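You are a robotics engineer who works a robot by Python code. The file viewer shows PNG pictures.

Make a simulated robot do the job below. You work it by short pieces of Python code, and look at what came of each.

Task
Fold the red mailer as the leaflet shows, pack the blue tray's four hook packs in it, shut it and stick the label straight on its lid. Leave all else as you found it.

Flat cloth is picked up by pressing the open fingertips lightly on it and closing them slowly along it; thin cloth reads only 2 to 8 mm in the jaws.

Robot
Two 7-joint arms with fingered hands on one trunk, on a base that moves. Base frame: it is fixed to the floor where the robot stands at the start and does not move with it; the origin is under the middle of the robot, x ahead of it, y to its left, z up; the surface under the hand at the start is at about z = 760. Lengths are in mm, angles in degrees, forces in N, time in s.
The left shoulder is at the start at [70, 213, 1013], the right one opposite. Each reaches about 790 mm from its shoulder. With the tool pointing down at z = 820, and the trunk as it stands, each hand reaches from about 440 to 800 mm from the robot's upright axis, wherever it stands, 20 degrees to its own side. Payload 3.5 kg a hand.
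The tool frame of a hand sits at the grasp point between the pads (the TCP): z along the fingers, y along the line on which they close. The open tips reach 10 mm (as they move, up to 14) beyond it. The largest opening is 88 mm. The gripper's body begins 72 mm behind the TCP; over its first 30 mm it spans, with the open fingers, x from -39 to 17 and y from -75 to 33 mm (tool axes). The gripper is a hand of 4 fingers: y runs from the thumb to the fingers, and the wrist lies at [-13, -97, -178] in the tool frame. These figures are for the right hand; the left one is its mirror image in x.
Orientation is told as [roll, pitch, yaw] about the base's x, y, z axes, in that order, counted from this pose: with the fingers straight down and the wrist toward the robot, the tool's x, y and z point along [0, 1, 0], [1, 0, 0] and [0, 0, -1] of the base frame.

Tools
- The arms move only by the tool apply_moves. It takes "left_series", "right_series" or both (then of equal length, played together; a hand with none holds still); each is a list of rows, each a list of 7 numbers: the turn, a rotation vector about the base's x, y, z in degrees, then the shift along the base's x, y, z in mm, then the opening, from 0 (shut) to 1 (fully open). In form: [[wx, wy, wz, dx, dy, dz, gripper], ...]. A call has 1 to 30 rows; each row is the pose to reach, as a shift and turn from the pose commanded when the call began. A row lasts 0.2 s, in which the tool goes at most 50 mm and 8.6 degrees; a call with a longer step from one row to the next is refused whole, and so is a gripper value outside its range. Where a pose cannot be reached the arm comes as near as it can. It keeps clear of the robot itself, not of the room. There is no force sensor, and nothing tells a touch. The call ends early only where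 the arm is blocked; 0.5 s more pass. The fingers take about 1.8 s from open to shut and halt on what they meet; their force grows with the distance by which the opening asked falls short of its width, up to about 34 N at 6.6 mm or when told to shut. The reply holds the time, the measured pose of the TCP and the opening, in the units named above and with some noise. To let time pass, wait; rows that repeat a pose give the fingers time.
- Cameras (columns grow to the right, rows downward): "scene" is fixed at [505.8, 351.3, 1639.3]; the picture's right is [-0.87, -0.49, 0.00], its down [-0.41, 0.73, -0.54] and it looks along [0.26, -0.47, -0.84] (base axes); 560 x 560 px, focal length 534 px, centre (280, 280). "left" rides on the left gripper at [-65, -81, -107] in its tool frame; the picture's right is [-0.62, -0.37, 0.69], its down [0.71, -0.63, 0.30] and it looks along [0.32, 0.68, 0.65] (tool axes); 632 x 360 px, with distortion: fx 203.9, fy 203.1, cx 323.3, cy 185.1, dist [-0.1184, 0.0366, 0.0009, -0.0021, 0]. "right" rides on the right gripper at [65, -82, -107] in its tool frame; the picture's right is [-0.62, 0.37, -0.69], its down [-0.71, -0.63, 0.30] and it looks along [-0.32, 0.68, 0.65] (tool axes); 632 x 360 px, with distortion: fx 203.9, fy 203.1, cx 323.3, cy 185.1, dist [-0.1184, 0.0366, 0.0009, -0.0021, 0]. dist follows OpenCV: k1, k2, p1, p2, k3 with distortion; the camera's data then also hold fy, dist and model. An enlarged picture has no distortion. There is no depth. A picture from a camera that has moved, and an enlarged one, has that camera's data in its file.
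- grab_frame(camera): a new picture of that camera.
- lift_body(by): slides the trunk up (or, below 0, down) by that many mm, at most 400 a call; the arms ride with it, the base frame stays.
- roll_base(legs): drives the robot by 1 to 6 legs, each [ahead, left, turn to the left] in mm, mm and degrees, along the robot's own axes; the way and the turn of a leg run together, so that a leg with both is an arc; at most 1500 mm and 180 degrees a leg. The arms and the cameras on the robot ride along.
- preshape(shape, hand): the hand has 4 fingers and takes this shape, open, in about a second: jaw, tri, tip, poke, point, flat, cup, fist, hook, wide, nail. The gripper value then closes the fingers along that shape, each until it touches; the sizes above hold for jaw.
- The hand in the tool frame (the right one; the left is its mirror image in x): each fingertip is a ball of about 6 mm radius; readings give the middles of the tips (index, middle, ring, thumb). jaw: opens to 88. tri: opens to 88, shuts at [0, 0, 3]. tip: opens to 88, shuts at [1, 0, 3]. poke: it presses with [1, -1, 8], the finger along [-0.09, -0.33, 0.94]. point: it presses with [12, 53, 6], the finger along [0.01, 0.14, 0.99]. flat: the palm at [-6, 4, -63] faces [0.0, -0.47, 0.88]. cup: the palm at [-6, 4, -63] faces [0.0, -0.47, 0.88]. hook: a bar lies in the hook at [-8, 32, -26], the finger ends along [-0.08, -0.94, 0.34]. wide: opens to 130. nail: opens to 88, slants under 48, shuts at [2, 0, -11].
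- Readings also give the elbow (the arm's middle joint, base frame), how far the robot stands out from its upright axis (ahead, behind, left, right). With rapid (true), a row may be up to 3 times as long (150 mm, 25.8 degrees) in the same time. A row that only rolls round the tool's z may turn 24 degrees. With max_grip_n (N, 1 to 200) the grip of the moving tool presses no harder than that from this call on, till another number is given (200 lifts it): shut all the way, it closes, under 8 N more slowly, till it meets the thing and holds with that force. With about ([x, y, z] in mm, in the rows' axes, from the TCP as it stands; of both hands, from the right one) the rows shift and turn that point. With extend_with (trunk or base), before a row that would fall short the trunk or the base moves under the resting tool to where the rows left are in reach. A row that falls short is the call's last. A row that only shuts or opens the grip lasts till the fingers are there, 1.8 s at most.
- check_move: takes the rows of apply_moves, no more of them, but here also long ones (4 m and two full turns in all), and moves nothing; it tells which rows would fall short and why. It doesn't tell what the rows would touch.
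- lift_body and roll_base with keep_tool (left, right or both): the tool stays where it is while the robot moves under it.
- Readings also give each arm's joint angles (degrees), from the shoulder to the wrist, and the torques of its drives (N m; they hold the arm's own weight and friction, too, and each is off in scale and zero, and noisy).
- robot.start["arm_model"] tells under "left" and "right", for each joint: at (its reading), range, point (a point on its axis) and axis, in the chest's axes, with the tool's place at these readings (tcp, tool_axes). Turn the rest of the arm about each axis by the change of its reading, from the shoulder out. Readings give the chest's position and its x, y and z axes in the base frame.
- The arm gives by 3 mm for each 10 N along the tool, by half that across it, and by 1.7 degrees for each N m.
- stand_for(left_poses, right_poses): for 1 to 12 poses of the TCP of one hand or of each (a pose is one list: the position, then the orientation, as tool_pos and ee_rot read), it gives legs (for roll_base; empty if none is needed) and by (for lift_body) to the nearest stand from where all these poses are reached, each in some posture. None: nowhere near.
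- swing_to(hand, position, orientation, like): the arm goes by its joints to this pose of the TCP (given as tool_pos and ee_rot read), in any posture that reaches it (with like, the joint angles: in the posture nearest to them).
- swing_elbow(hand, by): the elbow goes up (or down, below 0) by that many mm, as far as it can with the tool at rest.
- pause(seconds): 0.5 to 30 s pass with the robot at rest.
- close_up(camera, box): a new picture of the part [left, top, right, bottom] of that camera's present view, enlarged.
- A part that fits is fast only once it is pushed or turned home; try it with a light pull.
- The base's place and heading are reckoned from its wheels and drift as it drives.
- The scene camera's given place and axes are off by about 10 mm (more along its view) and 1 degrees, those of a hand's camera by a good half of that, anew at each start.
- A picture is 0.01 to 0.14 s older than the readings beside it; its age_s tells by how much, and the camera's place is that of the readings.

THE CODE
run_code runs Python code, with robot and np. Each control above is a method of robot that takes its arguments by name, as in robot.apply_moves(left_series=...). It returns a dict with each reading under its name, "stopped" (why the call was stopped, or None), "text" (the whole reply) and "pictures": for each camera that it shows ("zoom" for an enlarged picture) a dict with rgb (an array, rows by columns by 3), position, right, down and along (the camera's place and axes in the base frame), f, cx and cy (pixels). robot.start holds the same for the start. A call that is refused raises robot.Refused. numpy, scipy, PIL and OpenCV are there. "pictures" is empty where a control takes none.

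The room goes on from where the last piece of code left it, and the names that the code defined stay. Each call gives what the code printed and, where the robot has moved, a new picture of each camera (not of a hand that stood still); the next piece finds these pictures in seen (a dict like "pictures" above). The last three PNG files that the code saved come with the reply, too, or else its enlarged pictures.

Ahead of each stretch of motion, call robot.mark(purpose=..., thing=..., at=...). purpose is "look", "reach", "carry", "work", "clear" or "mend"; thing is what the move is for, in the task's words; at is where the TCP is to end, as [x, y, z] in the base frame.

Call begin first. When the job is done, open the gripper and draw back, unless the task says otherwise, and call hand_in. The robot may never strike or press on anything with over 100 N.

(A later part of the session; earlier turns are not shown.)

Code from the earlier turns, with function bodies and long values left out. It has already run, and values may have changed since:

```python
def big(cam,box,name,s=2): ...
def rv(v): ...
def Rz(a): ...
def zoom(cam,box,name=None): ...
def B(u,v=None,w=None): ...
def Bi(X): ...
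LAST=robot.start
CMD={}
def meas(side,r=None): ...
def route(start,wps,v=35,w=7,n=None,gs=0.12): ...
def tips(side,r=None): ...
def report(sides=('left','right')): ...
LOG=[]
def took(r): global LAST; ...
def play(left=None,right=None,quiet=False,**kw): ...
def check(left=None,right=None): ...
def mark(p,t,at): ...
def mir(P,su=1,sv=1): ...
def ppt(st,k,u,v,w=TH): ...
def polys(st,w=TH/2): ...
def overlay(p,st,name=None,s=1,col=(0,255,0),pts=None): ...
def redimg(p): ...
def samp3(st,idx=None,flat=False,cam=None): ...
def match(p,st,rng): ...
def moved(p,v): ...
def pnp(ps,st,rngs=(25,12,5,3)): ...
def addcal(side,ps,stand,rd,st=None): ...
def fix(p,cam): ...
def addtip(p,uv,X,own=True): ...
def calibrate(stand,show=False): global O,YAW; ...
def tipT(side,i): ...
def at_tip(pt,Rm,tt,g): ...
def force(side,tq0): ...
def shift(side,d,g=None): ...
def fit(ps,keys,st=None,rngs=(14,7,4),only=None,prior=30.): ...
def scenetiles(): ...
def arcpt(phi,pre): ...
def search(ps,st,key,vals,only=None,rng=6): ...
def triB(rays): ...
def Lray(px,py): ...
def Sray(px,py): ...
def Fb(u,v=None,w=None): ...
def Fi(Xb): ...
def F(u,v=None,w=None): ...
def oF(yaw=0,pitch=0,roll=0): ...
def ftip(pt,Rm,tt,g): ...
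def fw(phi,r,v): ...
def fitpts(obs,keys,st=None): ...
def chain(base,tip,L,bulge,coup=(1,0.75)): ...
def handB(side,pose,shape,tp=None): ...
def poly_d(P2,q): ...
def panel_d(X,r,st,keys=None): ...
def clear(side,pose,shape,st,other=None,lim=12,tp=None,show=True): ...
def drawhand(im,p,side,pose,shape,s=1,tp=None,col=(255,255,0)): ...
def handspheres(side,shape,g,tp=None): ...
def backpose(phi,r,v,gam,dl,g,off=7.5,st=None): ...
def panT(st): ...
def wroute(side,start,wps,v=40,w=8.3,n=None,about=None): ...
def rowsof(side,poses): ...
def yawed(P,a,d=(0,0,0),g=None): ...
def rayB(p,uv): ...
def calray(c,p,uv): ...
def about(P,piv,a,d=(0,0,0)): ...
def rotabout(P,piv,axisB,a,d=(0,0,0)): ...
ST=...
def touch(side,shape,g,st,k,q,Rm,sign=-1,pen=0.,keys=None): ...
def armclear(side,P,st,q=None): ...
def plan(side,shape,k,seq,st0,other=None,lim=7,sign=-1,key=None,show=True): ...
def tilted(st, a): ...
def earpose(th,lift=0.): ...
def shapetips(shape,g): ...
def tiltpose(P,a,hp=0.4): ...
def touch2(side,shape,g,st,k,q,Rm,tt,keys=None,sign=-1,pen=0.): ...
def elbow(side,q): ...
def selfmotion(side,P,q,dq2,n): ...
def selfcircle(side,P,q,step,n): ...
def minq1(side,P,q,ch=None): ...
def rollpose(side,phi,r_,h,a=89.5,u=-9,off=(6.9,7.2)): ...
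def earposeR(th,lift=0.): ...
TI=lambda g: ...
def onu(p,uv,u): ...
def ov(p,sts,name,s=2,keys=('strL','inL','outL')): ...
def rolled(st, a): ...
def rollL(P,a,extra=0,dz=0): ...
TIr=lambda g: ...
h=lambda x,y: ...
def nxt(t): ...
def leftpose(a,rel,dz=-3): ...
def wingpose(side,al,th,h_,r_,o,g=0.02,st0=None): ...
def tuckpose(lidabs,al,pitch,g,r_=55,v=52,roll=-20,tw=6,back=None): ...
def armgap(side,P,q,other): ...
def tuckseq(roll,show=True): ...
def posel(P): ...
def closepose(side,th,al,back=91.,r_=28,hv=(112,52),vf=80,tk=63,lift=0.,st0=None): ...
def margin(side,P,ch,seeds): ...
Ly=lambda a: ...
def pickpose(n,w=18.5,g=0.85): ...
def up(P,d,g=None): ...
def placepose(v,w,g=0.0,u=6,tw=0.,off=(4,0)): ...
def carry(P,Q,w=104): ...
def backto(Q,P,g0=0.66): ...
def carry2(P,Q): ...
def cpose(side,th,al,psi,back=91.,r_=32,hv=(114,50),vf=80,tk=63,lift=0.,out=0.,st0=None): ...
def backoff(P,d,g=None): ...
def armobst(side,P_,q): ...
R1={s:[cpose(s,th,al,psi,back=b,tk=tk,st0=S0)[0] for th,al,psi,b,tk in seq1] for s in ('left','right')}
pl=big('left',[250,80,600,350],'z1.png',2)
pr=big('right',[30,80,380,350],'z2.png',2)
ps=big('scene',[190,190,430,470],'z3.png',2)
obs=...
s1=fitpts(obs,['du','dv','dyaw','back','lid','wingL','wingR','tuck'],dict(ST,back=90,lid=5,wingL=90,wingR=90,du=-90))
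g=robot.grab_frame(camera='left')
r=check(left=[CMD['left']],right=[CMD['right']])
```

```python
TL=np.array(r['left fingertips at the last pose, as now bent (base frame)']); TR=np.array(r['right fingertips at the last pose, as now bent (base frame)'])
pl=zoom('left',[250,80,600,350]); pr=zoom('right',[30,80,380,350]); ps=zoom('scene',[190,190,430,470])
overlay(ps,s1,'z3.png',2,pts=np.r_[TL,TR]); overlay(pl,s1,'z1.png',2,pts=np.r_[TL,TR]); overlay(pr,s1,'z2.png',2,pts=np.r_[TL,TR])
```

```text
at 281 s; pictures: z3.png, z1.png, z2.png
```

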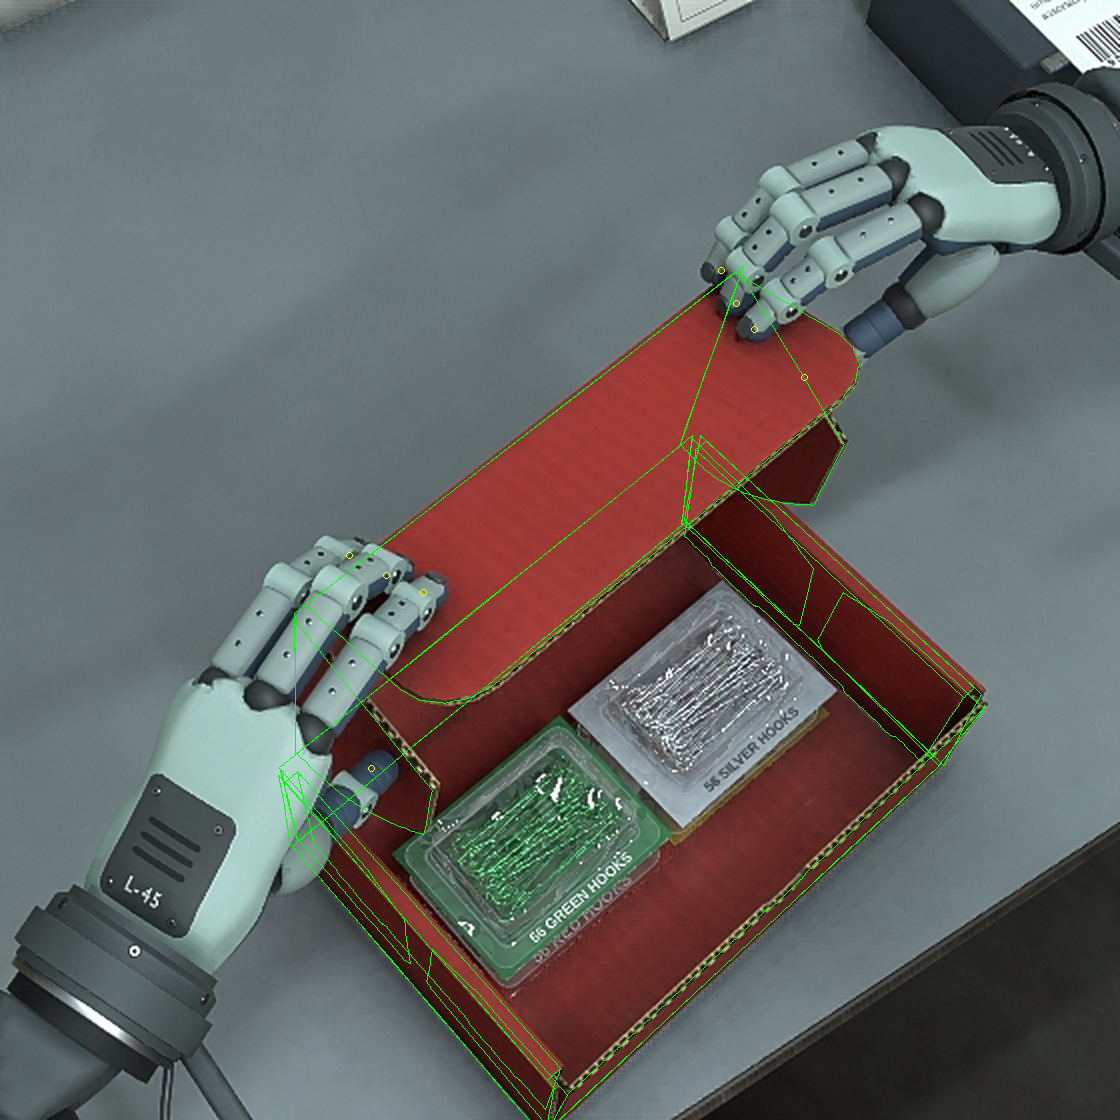

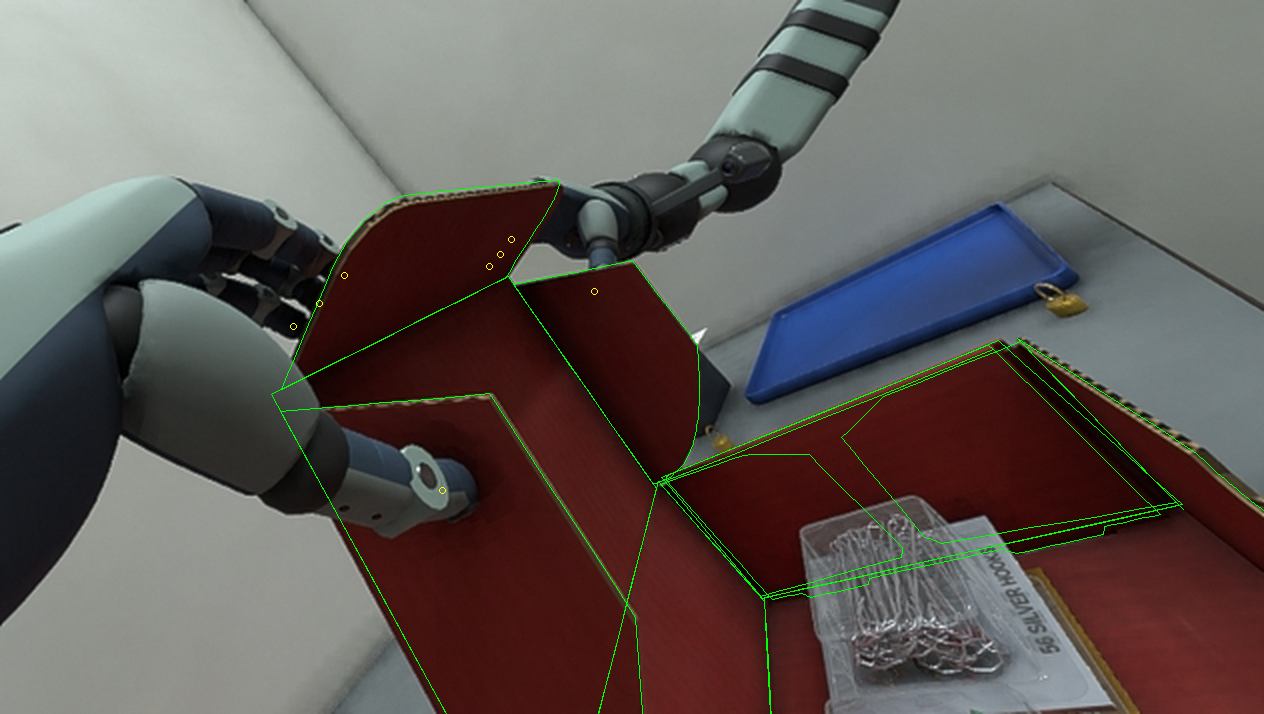

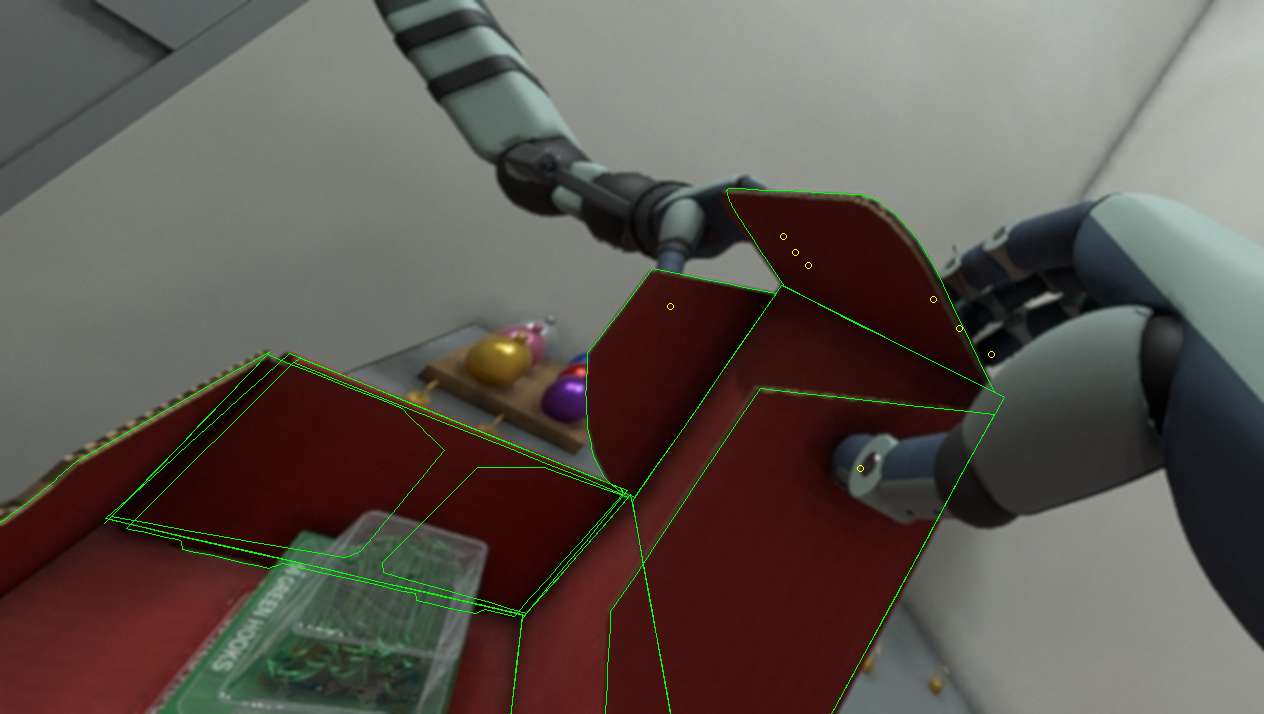

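```python
ST=dict(s1)
th0=ST['back']+ST['lid']-90
hinge=B(ppt(ST,'back',157,0,0.75)); axB=Rz(ST['dyaw'])@np.array([0,-1,0.])
TP={'left':TL,'right':TR}; TT={s:(TP[s]-CMD[s][0])@CMD[s][1] for s in TP}
for s,k in (('left','wingL'),('right','wingR')):
    R_,t=panT(ST)[k]; print(s,TT[s].round(1).tolist(),'thumb on wing',((Bi(TP[s][3])-t)@R_-[157,0,0]).round(1)); R_,t=panT(ST)['tuck']; print(((Bi(TP[s][:3])-t)@R_-[310.3,0,0]).round(1))
C0=dict(CMD)
def swing(side,th,dpsi,d=(0,0,0)):
    sg=1 if side=='left' else -1
    P=C0[side]; a=TP[side][3]; y=TP[side][0]-a; y/=np.linalg.norm(y)
    Rr=rv(y*sg*dpsi); P=(a+Rr@(P[0]-a),Rr@P[1],P[2])
    return rotabout(P,hinge,axB,th-th0,d)
seq2=[(11,-2),(17,-5),(23,-8),(29,-11),(35,-14),(41,-16),(46,-18),(51,-20),(55,-21),(58,-22)]
for side in ('left','right'):
    q=np.array(LAST[side+'_joint angles'])
    for th,dp in seq2[1::2]:
        P_=swing(side,th,dp); s=dict(ST,lid=th+90-ST['back']); q,e=armclear(side,P_,s,q); print(side,th,Fi(Bi(P_[0])).round(),q.round(),round(e,1),end=''); clear(side,P_,'jaw',s,tp=TT[side],lim=15)
```

```text
left [[-5.4, 39.3, 1.7], [8.7, 38.6, 1.0], [22.6, 39.6, -0.5], [-0.6, -40.2, 0.3]] thumb on wing [107.8 153.2  -6. ]
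[[ 34.5  75.3  -9.9]
 [ 21.2  79.7 -11.9]
 [  8.5  84.2 -15.8]]
right [[5.2, 33.2, 5.3], [-8.5, 32.3, 4.3], [-22.9, 32.4, 0.9], [0.5, -26.9, 4.0]] thumb on wing [ 117.  -144.1   -6.8]
[[ 30.  -81.8  -4. ]
 [ 17.  -86.   -5.9]
 [  4.  -92.   -9.9]]
left 17 [  7.  94. 205.] [ 81.  41.  73.  76. -40. -49. -80.] 0.0    left lid:tip2 10 | tuck:tip0 4,tip1 5,tip2 9,mid0 10 | wingL:tip3 -1
left 29 [-17.  94. 187.] [ 79.  40.  73.  75. -46. -57. -87.] 0.0    left lid:tip2 9 | tuck:tip0 4,tip1 5,tip2 7,mid0 11 | wingL:tip3 -1
left 41 [-37.  94. 164.] [ 77.  39.  70.  73. -50. -63. -94.] 0.0    left lid:tip2 8,mid2 15 | tuck:tip0 4,tip1 4,tip2 6,mid0 11 | wingL:tip3 -1
left 51 [-50.  94. 142.] [  77.   38.   67.   71.  -53.  -67. -101.] 0.0    left lid:tip2 7,mid2 14 | tuck:tip1 4,tip0 4,tip2 5,mid0 11 | wingL:tip3 -1
left 58 [-56.  94. 125.] [  78.   37.   63.   70.  -55.  -69. -107.] 0.0    left lid:tip2 7,mid2 13 | tuck:tip1 3,tip0 4,tip2 5,mid0 11 | eFL:tip3 12 | wingL:tip3 -1 | outL:tip3 10,tprox 14 | strL:tip3 9,tprox 14 | inL:tip3 9
right 17 [  12. -102.  206.] [ 80.  59.  76.  86. -36. -50. -85.] 0.0    right lid:tip2 3,tip1 11,mid2 12 | tuck:tip0 -2,tip1 -1,mid0 1,tip2 3 | wingR:tip3 -0
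right 29 [ -13. -101.  188.] [ 78.  58.  74.  85. -40. -57. -92.] 0.0    right lid:tip2 2,tip1 10,mid2 11 | tuck:tip0 -2,tip1 -1,mid0 1,tip2 1 | wingR:tip3 -0
right 41 [ -33. -101.  166.] [  79.   57.   70.   85.  -43.  -62. -102.] 0.0    right lid:tip2 1,mid2 9,tip1 10 | tuck:tip0 -2,tip1 -2,tip2 0,mid0 1 | wingR:tip3 -0
right 51 [ -46. -101.  145.] [  81.   57.   64.   85.  -44.  -65. -111.] 0.0    right lid:tip2 -0,mid2 9,tip1 10 | tuck:tip1 -2,tip0 -2,tip2 -0,mid0 1 | wingR:tip3 -0
right 58 [ -53. -101.  129.] [  84.   56.   59.   85.  -44.  -66. -118.] 0.0    right lid:tip2 -1,mid2 8,tip1 10 | tuck:tip1 -3,tip0 -2,tip2 -1,mid0 1 | wingR:tip3 -0
at 281 s; pictures: none, as the robot has not moved
```

```python
R2={s:[swing(s,th,dp) for th,dp in [(8,-1),(12,-2.5),(17,-5),(23,-8),(29,-11)]] for s in ('left','right')}
check(left=R2['left'],right=R2['right'])
mark('work','mailer lid',R2['right'][-1][0])
play(left=R2['left'],right=R2['right'])
pl=big('left',[250,80,632,360],'z1.png',2)
pr=big('right',[0,80,380,360],'z2.png',2)
ps=big('scene',[200,230,450,500],'z3.png',2)
```

```text
every row is in reach
left fingertips at the last pose, as now bent (base frame): [[614.0, 115.0, 983.0], [627.0, 112.0, 985.0], [640.0, 110.0, 990.0], [641.0, 144.0, 914.0]]
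right fingertips at the last pose, as now bent (base frame): [[569.0, -36.0, 978.0], [581.0, -42.0, 980.0], [593.0, -50.0, 984.0], [574.0, -67.0, 926.0]]
left jaw box [-98.9 108.9 187.7] err [-1.1  0.6  1.1] rot [0.2 0.1 0. ] w 60.5 q [ 80.  41.  71.  76. -46. -56. -86.]
   tips tool [[-5.2, 38.7, 3.0], [9.1, 37.6, 2.9], [23.1, 38.7, 1.2], [-0.2, -37.7, 2.5]] box [[-111.1, 90.1, 219.9], [-96.9, 90.4, 221.8], [-83.5, 91.3, 226.3], [-91.8, 122.3, 153.2]]
   tq [10.27, -0.54, 7.33, 0.78, -1.25, 0.06, 0.18]
right jaw box [-113.8  -86.4  191.1] err [-1.   0.4  2.7] rot [ 0.3 -0.3 -0.1] w 47.5 q [ 79.  58.  74.  86. -41. -57. -92.]
   tips tool [[4.6, 31.1, 3.2], [-10.4, 29.9, 4.1], [-22.5, 27.3, 1.1], [-0.4, -31.2, 1.5]] box [[-121.5, -69.0, 216.4], [-106.6, -70.8, 218.1], [-95.2, -76.4, 219.5], [-109.2, -99.2, 163.0]]
   tq [10.11, -0.51, 4.7, 0.39, -0.07, 0.17, 0.1]
at 283 s; pictures: scene, right, left, z1.png, z2.png, z3.png
```

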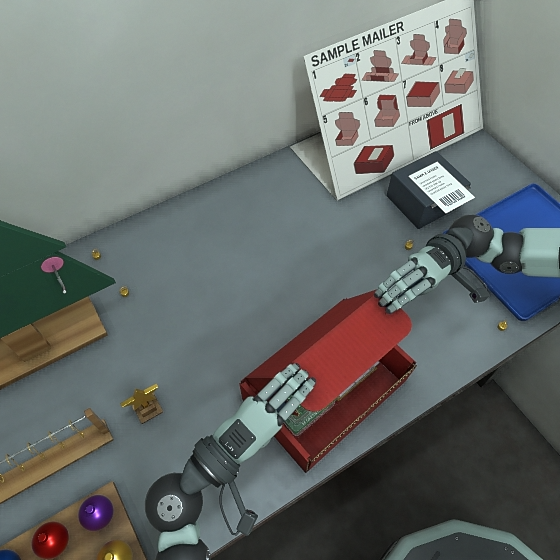

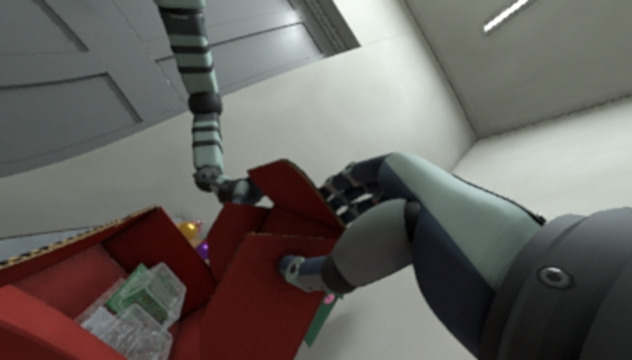

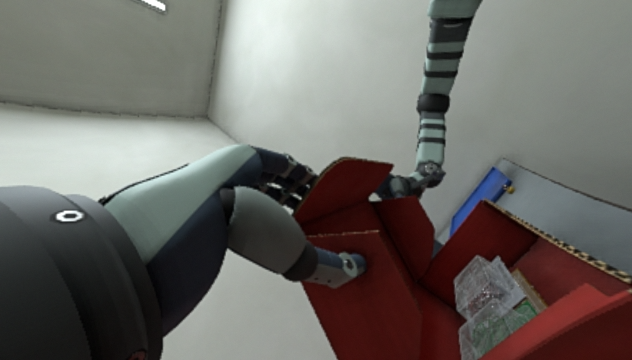

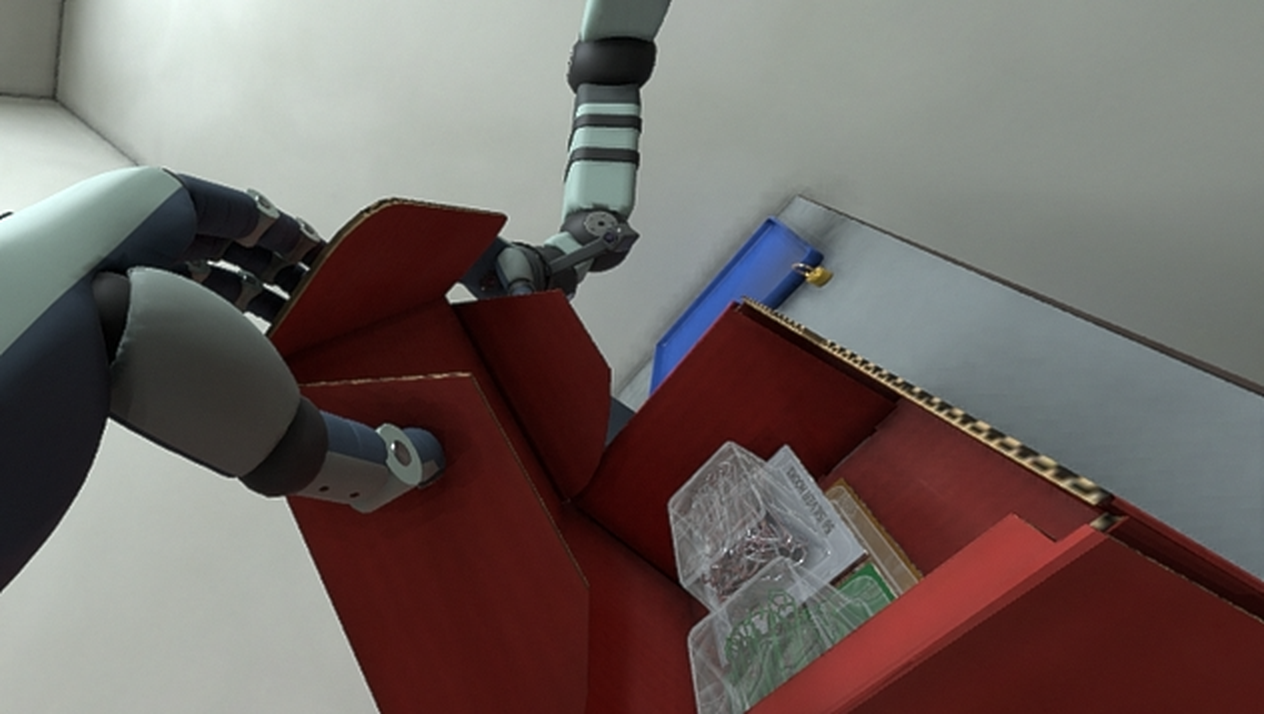

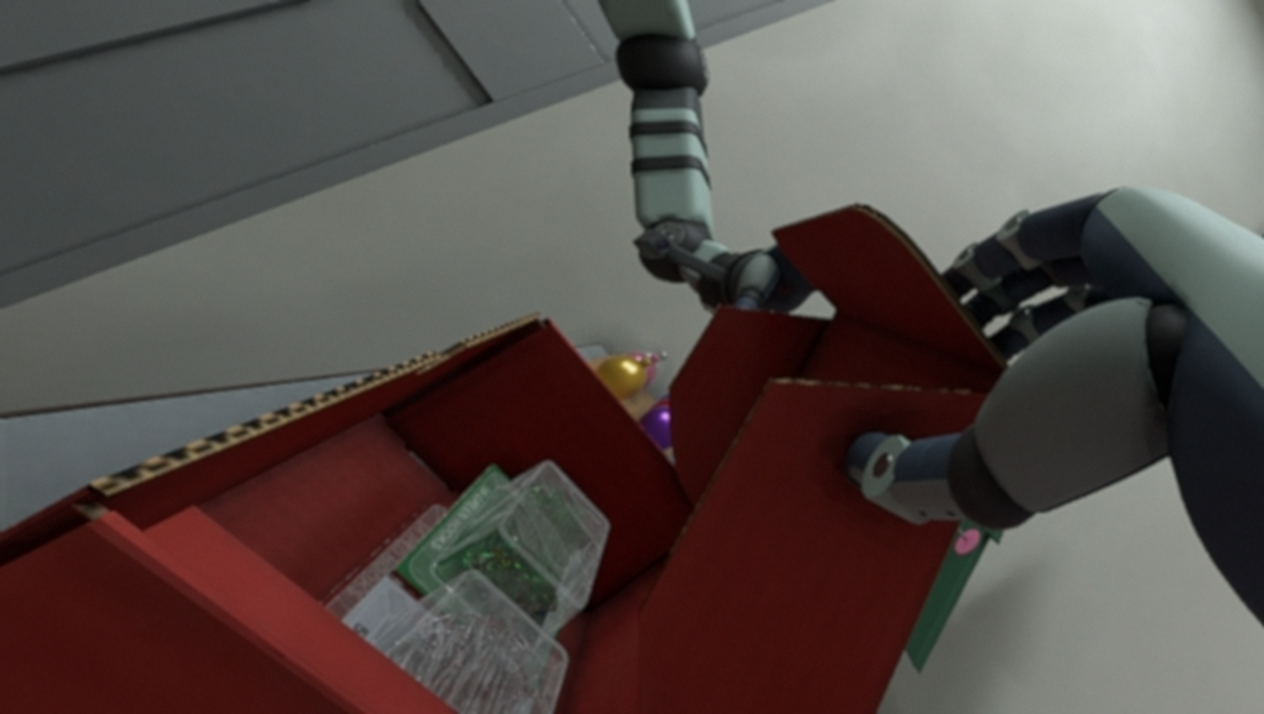

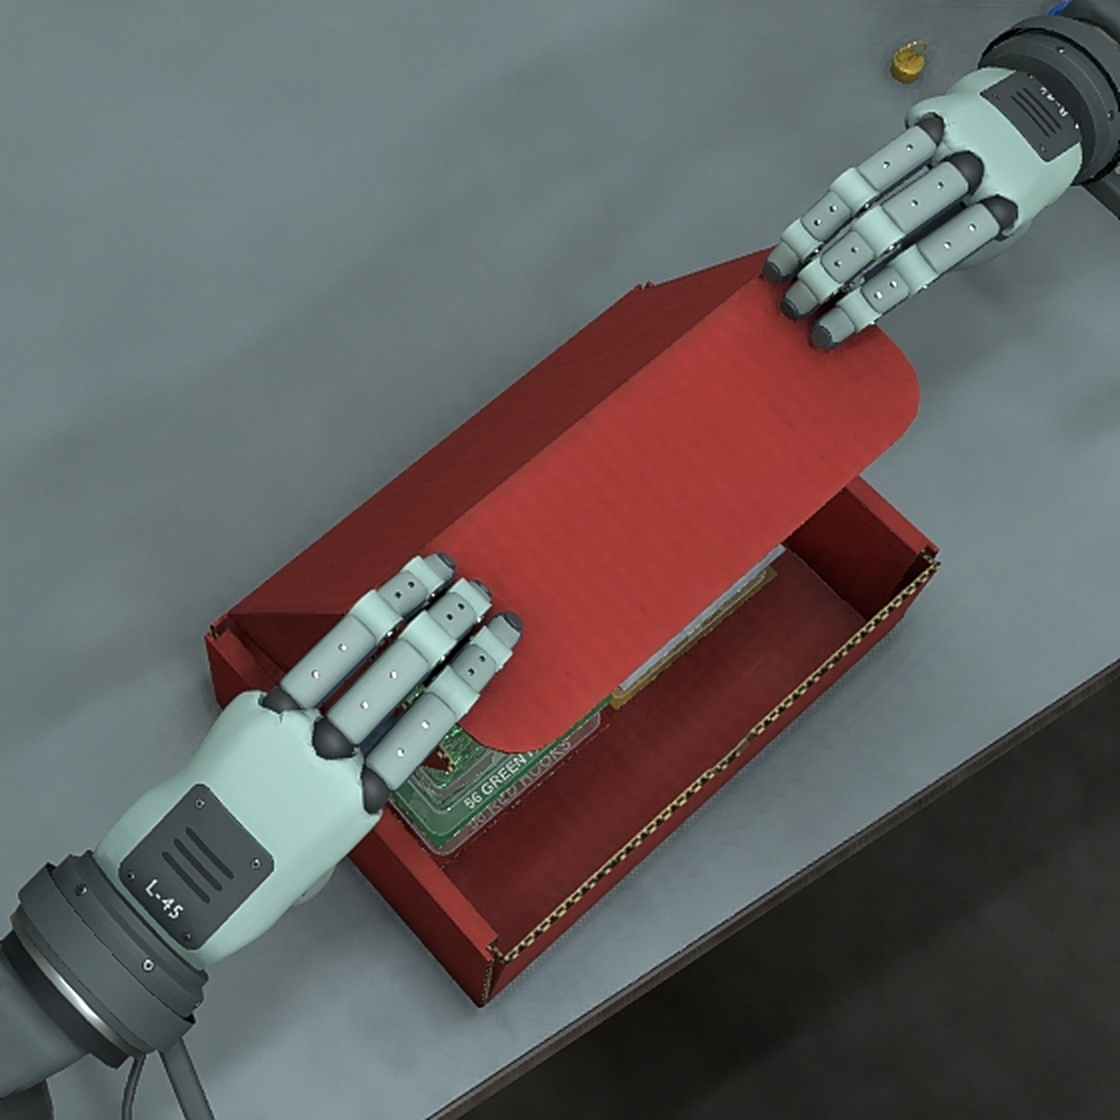

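```python
obs=[(pl,'wingL',(279,175.4,.75),h(472,374)),(pl,'wingL',(224.3,175.4,.75),h(588,584)),(pl,'wingR',(279,-175.4,.75),h(563,290)),(pl,'wingR',(224.3,-175.4,.75),h(611,370)),(pl,'lid',(310.3,-106.3,.75),h(447,300)),(pl,'front',(-156.6,-114.5,.75),h(745,298)),(pl,'front',(-156.6,114.5,.75),h(1108,500)),(pl,'tuck',(383,79.7,.75),h(386,200)),
(pr,'wingR',(279,-175.4,.75),h(771,380)),(pr,'wingR',(224.3,-175.4,.75),h(641,606)),(pr,'wingL',(279,175.4,.75),h(719,307)),(pr,'wingL',(224.3,175.4,.75),h(671,385)),(pr,'front',(-156.6,114.5,.75),h(538,316)),(pr,'front',(-156.6,-114.5,.75),h(97,488)),(pr,'tuck',(383,-79.7,.75),h(860,206)),
(ps,'back',(157,114.5,.75),h(216,621)),(ps,'back',(157,-114.5,.75),h(655,283)),(ps,'front',(-156.6,-114.5,.75),h(940,562)),(ps,'front',(-156.6,114.5,.75),h(500,960))]
s1=fitpts(obs,['du','dv','dyaw','back','lid','wingL','wingR','tuck','front'],dict(ST,lid=30))
overlay(ps,s1,'z3.png',2)
for s in ('left','right'):
    clear(s,(*meas(s),CMD[s][2]),'jaw',s1,tp=np.array(LAST[s+'_fingertips']))
    print(force(s,np.array(LOG[-2][s+'_joint torques'])).round(1))
r=check(left=[CMD['left']],right=[CMD['right']])
```

```text
{'du': -77.2, 'dv': 8.9, 'dyaw': -6.4, 'back': 98.4, 'lid': 19.2, 'wingL': 95.1, 'wingR': 92.0, 'tuck': 68.3, 'front': 75.8} [ 0.4  0.7  0.2  0.5 -0.1 -0.4  0.6 -0.6  0.2 -2.5  1.1 -0.3 -1.8  2.5  5.2 -1.8  2.5  0.1  2.6 -0.2  2.1  0.4  0.6  1.9  1.4 -0.1 -0.6  0.3  1.5
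 -2.8 -0.5  2.1 -4.1  2.   1.6  3.8  2.5  2.2]
    left lid:tip2 10 | tuck:tip0 3,tip1 3,tip2 6,mid0 8 | wingL:tip3 1
[ 0.6 -1.5 -1.6]
    right lid:tip2 -0,mid2 9,tip1 10 | tuck:tip0 -2,tip1 -1,tip2 -1,mid0 7 | wingR:tip3 -2
[ 1.6  1.4 -5. ]
every row is in reach
left fingertips at the last pose, as now bent (base frame): [[614.0, 115.0, 983.0], [627.0, 112.0, 985.0], [640.0, 110.0, 990.0], [640.0, 142.0, 916.0]]
right fingertips at the last pose, as now bent (base frame): [[568.0, -38.0, 976.0], [583.0, -43.0, 978.0], [593.0, -51.0, 979.0], [574.0, -69.0, 923.0]]
at 283 s; pictures: scene, z3.png
```

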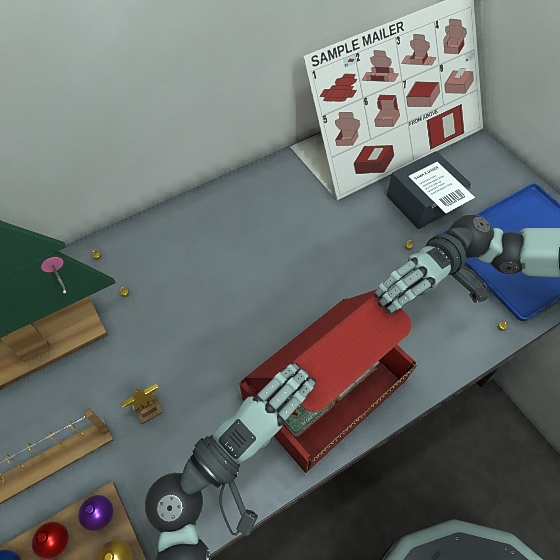

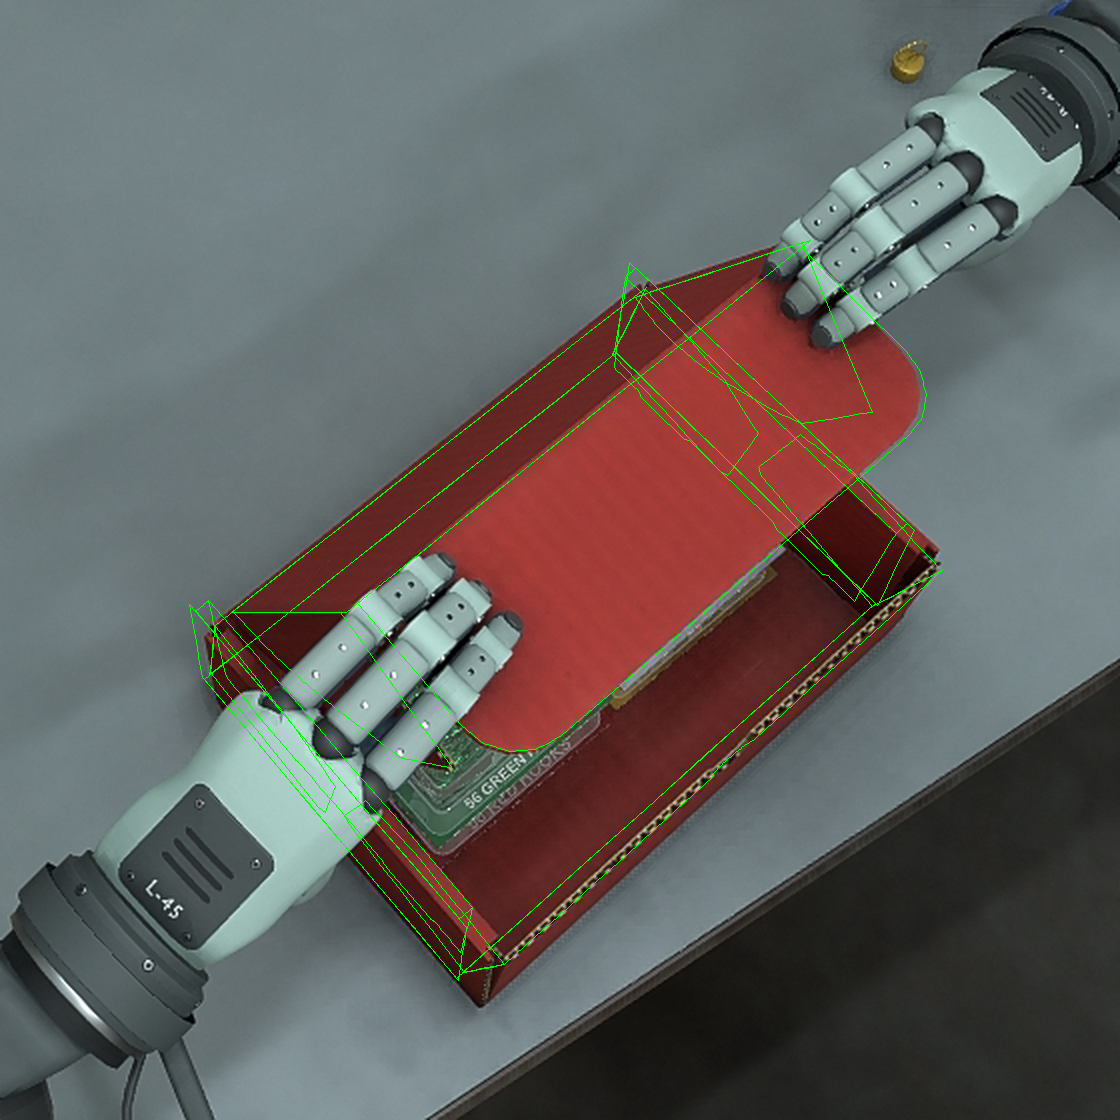

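```python
s1=fitpts(obs,['du','dv','dyaw','back','lid','wingL','wingR','tuck'],dict(ST,lid=30))
def rad(th,d): return Rz(ST['dyaw'])@np.array([-np.sin(np.radians(th)),0,np.cos(np.radians(th))])*d
seqL=[(35,-14),(41,-16),(47,-18),(52,-20),(56,-21),(58,-22)]
seqR=[(35,-11,1.5),(41,-11,2.2),(47,-11,2.5),(52,-11,2.5),(56,-11,2.5),(58,-11,2.5)]
R3={'left':[swing('left',th,dp) for th,dp in seqL],'right':[swing('right',th,dp,rad(th,d)) for th,dp,d in seqR]}
for side in ('left','right'):
    q=np.array(LAST[side+'_joint angles'])
    for (th,_),P_ in zip(seqL,R3[side]):
        s=dict(s1,lid=th-1.4+90-s1['back']); q,e=armclear(side,P_,s,q); print(side,th,Fi(Bi(P_[0])).round(),q.round(),round(e,1),end=''); clear(side,P_,'jaw',s,tp=np.array(LAST[side+'_fingertips']),lim=20)
check(left=R3['left'],right=R3['right'])
```

```text
{'du': -91.6, 'dv': 10.5, 'dyaw': -6.4, 'back': 87.6, 'lid': 30.4, 'wingL': 95.0, 'wingR': 92.0, 'tuck': 68.2} [ 0.4  0.5 -0.4  0.5 -0.1 -0.4  0.3 -0.6  0.2 -2.9 -0.3 -2.2 -8.6 -6.4  5.7 -2.3  2.5 -0.   3.4 -0.   2.   0.3  0.9  1.9  2.7 -2.1  6.5 -8.1  1.2
 -3.3 -0.8  1.4 -4.3  1.2  3.4  3.7  3.9  2.7]
left 35 [-27.  94. 176.] [ 78.  40.  71.  73. -49. -61. -89.] 0.0    left lid:tip2 7,mid2 13,tip1 18,prox2 19 | tuck:tip0 1,tip1 1,tip2 4,mid0 7 | wingL:tip3 1,tprox 17
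left 41 [-37.  94. 164.] [ 77.  39.  70.  73. -51. -63. -94.] 0.0    left lid:tip2 7,mid2 12,tip1 17,prox2 18 | tuck:tip1 1,tip0 1,tip2 3,mid0 7 | wingL:tip3 0,tprox 17
left 47 [-45.  94. 151.] [ 77.  39.  68.  72. -53. -65. -98.] 0.0    left lid:tip2 7,mid2 11,prox2 17,tip1 17 | tuck:tip1 0,tip0 1,tip2 3,mid0 7 | wingL:tip3 0,tprox 17
left 52 [-51.  94. 139.] [  77.   38.   66.   71.  -54.  -67. -101.] 0.0    left lid:tip2 6,mid2 11,prox2 16,tip1 17 | tuck:tip1 0,tip0 1,tip2 2,mid0 7 | wingL:tip3 0,tprox 17
left 56 [-55.  94. 130.] [  77.   37.   64.   71.  -56.  -68. -105.] 0.0    left lid:tip2 6,mid2 11,prox2 16,tip1 17 | tuck:tip1 -0,tip0 0,tip2 2,mid0 7 | eFL:tip3 17 | wingL:tip3 0,tprox 17 | outL:tip3 15,tprox 19 | strL:tip3 14,tprox 19 | inL:tip3 14
left 58 [-56.  94. 125.] [  78.   37.   63.   70.  -56.  -68. -106.] 0.0    left lid:tip2 6,mid2 10,prox2 15,tip1 17 | tuck:tip1 -0,tip0 0,tip2 2,mid0 7 | eFL:tip3 13,tprox 19 | wingL:tip3 0,tprox 17 | outL:tip3 11,tprox 16 | strL:tip3 10,tprox 16 | inL:tip3 10,tprox 19
right 35 [ -24. -101.  179.] [ 79.  59.  71.  87. -43. -57. -99.] 0.0    right lid:tip2 -2,mid2 7,tip1 9,mid1 16 | tuck:tip0 -4,tip1 -4,tip2 -4,mid0 4 | wingR:tip3 -1,tip2 14,mid2 15,tprox 16
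right 41 [ -35. -101.  168.] [  79.   60.   68.   89.  -44.  -58. -106.] 0.0    right lid:tip2 -1,mid2 7,tip1 10,mid1 17 | tuck:tip0 -4,tip1 -4,tip2 -3,mid0 5 | wingR:tip3 -1,tip2 15,mid2 16,tprox 16
right 47 [ -44. -101.  156.] [  79.   60.   65.   90.  -46.  -58. -113.] 0.0    right lid:tip2 -1,mid2 7,tip1 10,mid1 17 | tuck:tip0 -4,tip1 -4,tip2 -3,mid0 5 | wingR:tip3 -1,tip2 15,mid2 16,tprox 16
right 52 [ -50. -101.  144.] [  79.   59.   63.   90.  -47.  -59. -119.] 0.0    right lid:tip2 -1,mid2 7,tip1 10,mid1 17 | tuck:tip0 -4,tip1 -4,tip2 -4,mid0 4 | wingR:tip3 -1,tip2 14,mid2 16,tprox 17
right 56 [ -54. -101.  135.] [  79.   59.   61.   90.  -48.  -59. -124.] 0.0    right lid:tip2 -1,mid2 7,tip1 10,mid1 17 | tuck:tip0 -4,tip1 -4,tip2 -4,mid0 4 | wingR:tip3 -1,tip2 14,mid2 15,tprox 17
right 58 [ -56. -101.  130.] [  78.   59.   60.   90.  -49.  -60. -126.] 0.0    right lid:tip2 -1,mid2 7,tip1 10,mid1 17 | tuck:tip0 -4,tip1 -4,tip2 -4,mid0 4 | wingR:tip3 -1,tip2 14,mid2 15,tprox 17
every row is in reach
left fingertips at the last pose, as now bent (base frame): [[562.0, 132.0, 913.0], [573.0, 128.0, 920.0], [583.0, 124.0, 930.0], [617.0, 150.0, 862.0]]
right fingertips at the last pose, as now bent (base frame): [[517.0, -21.0, 910.0], [529.0, -25.0, 919.0], [537.0, -33.0, 926.0], [545.0, -60.0, 871.0]]
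at 283 s; pictures: scene
```

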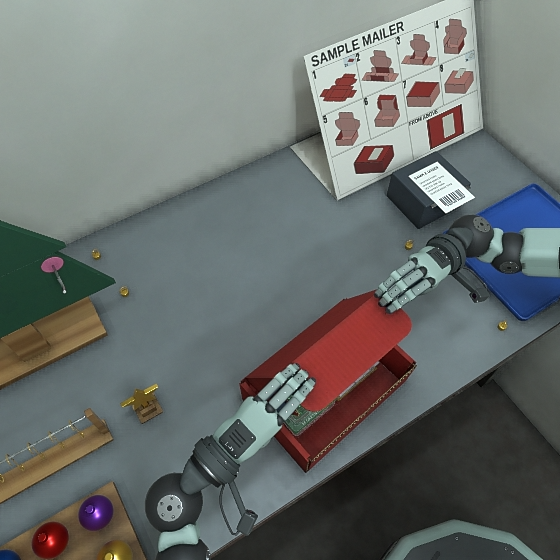

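```python
R3['left'][-1]=swing('left',59.5,-22); R3['right'][-1]=swing('right',59.5,-11,rad(59.5,2.5))
mark('work','mailer lid',R3['right'][-1][0])
play(left=R3['left'],right=R3['right'])
pl=big('left',[250,80,632,360],'z1.png',2)
pr=big('right',[0,80,380,360],'z2.png',2)
ps=big('scene',[200,230,450,500],'z3.png',2)
for s in ('left','right'): print(force(s,np.array(LOG[-3][s+'_joint torques'])).round(1))
```

```text
left jaw box [-137.6  112.   120.8] err [ 0.6  0.3 -0.6] rot [-0.3  0.   0. ] w 65.4 q [  78.   37.   61.   71.  -58.  -67. -108.]
   tips tool [[-5.2, 38.7, 3.0], [9.1, 37.6, 2.9], [23.1, 38.7, 1.2], [-0.7, -40.2, 3.6]] box [[-165.2, 95.5, 143.3], [-153.3, 93.7, 151.2], [-143.3, 92.5, 161.1], [-113.0, 124.0, 91.2]]
   tq [10.53, 0.04, 6.14, 0.79, -1.13, 0.33, 0.06]
right jaw box [-156.7  -82.1  126.4] err [ 0.3  0.4 -0.1] rot [0.3 0.1 0. ] w 47.7 q [  79.   59.   58.   90.  -51.  -59. -127.]
   tips tool [[4.6, 31.1, 3.2], [-10.4, 29.9, 4.1], [-22.5, 27.3, 1.1], [-0.9, -32.0, 1.8]] box [[-175.7, -63.5, 143.6], [-163.6, -65.0, 152.5], [-154.6, -70.3, 159.8], [-138.0, -96.4, 104.7]]
   tq [10.47, 0.92, 5.6, 0.31, -0.75, 0.19, 0.18]
[ 2.1 -2.  -3.2]
[ 0.4 -1.9 -1.9]
at 285 s; pictures: scene, right, left, z1.png, z2.png, z3.png
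```

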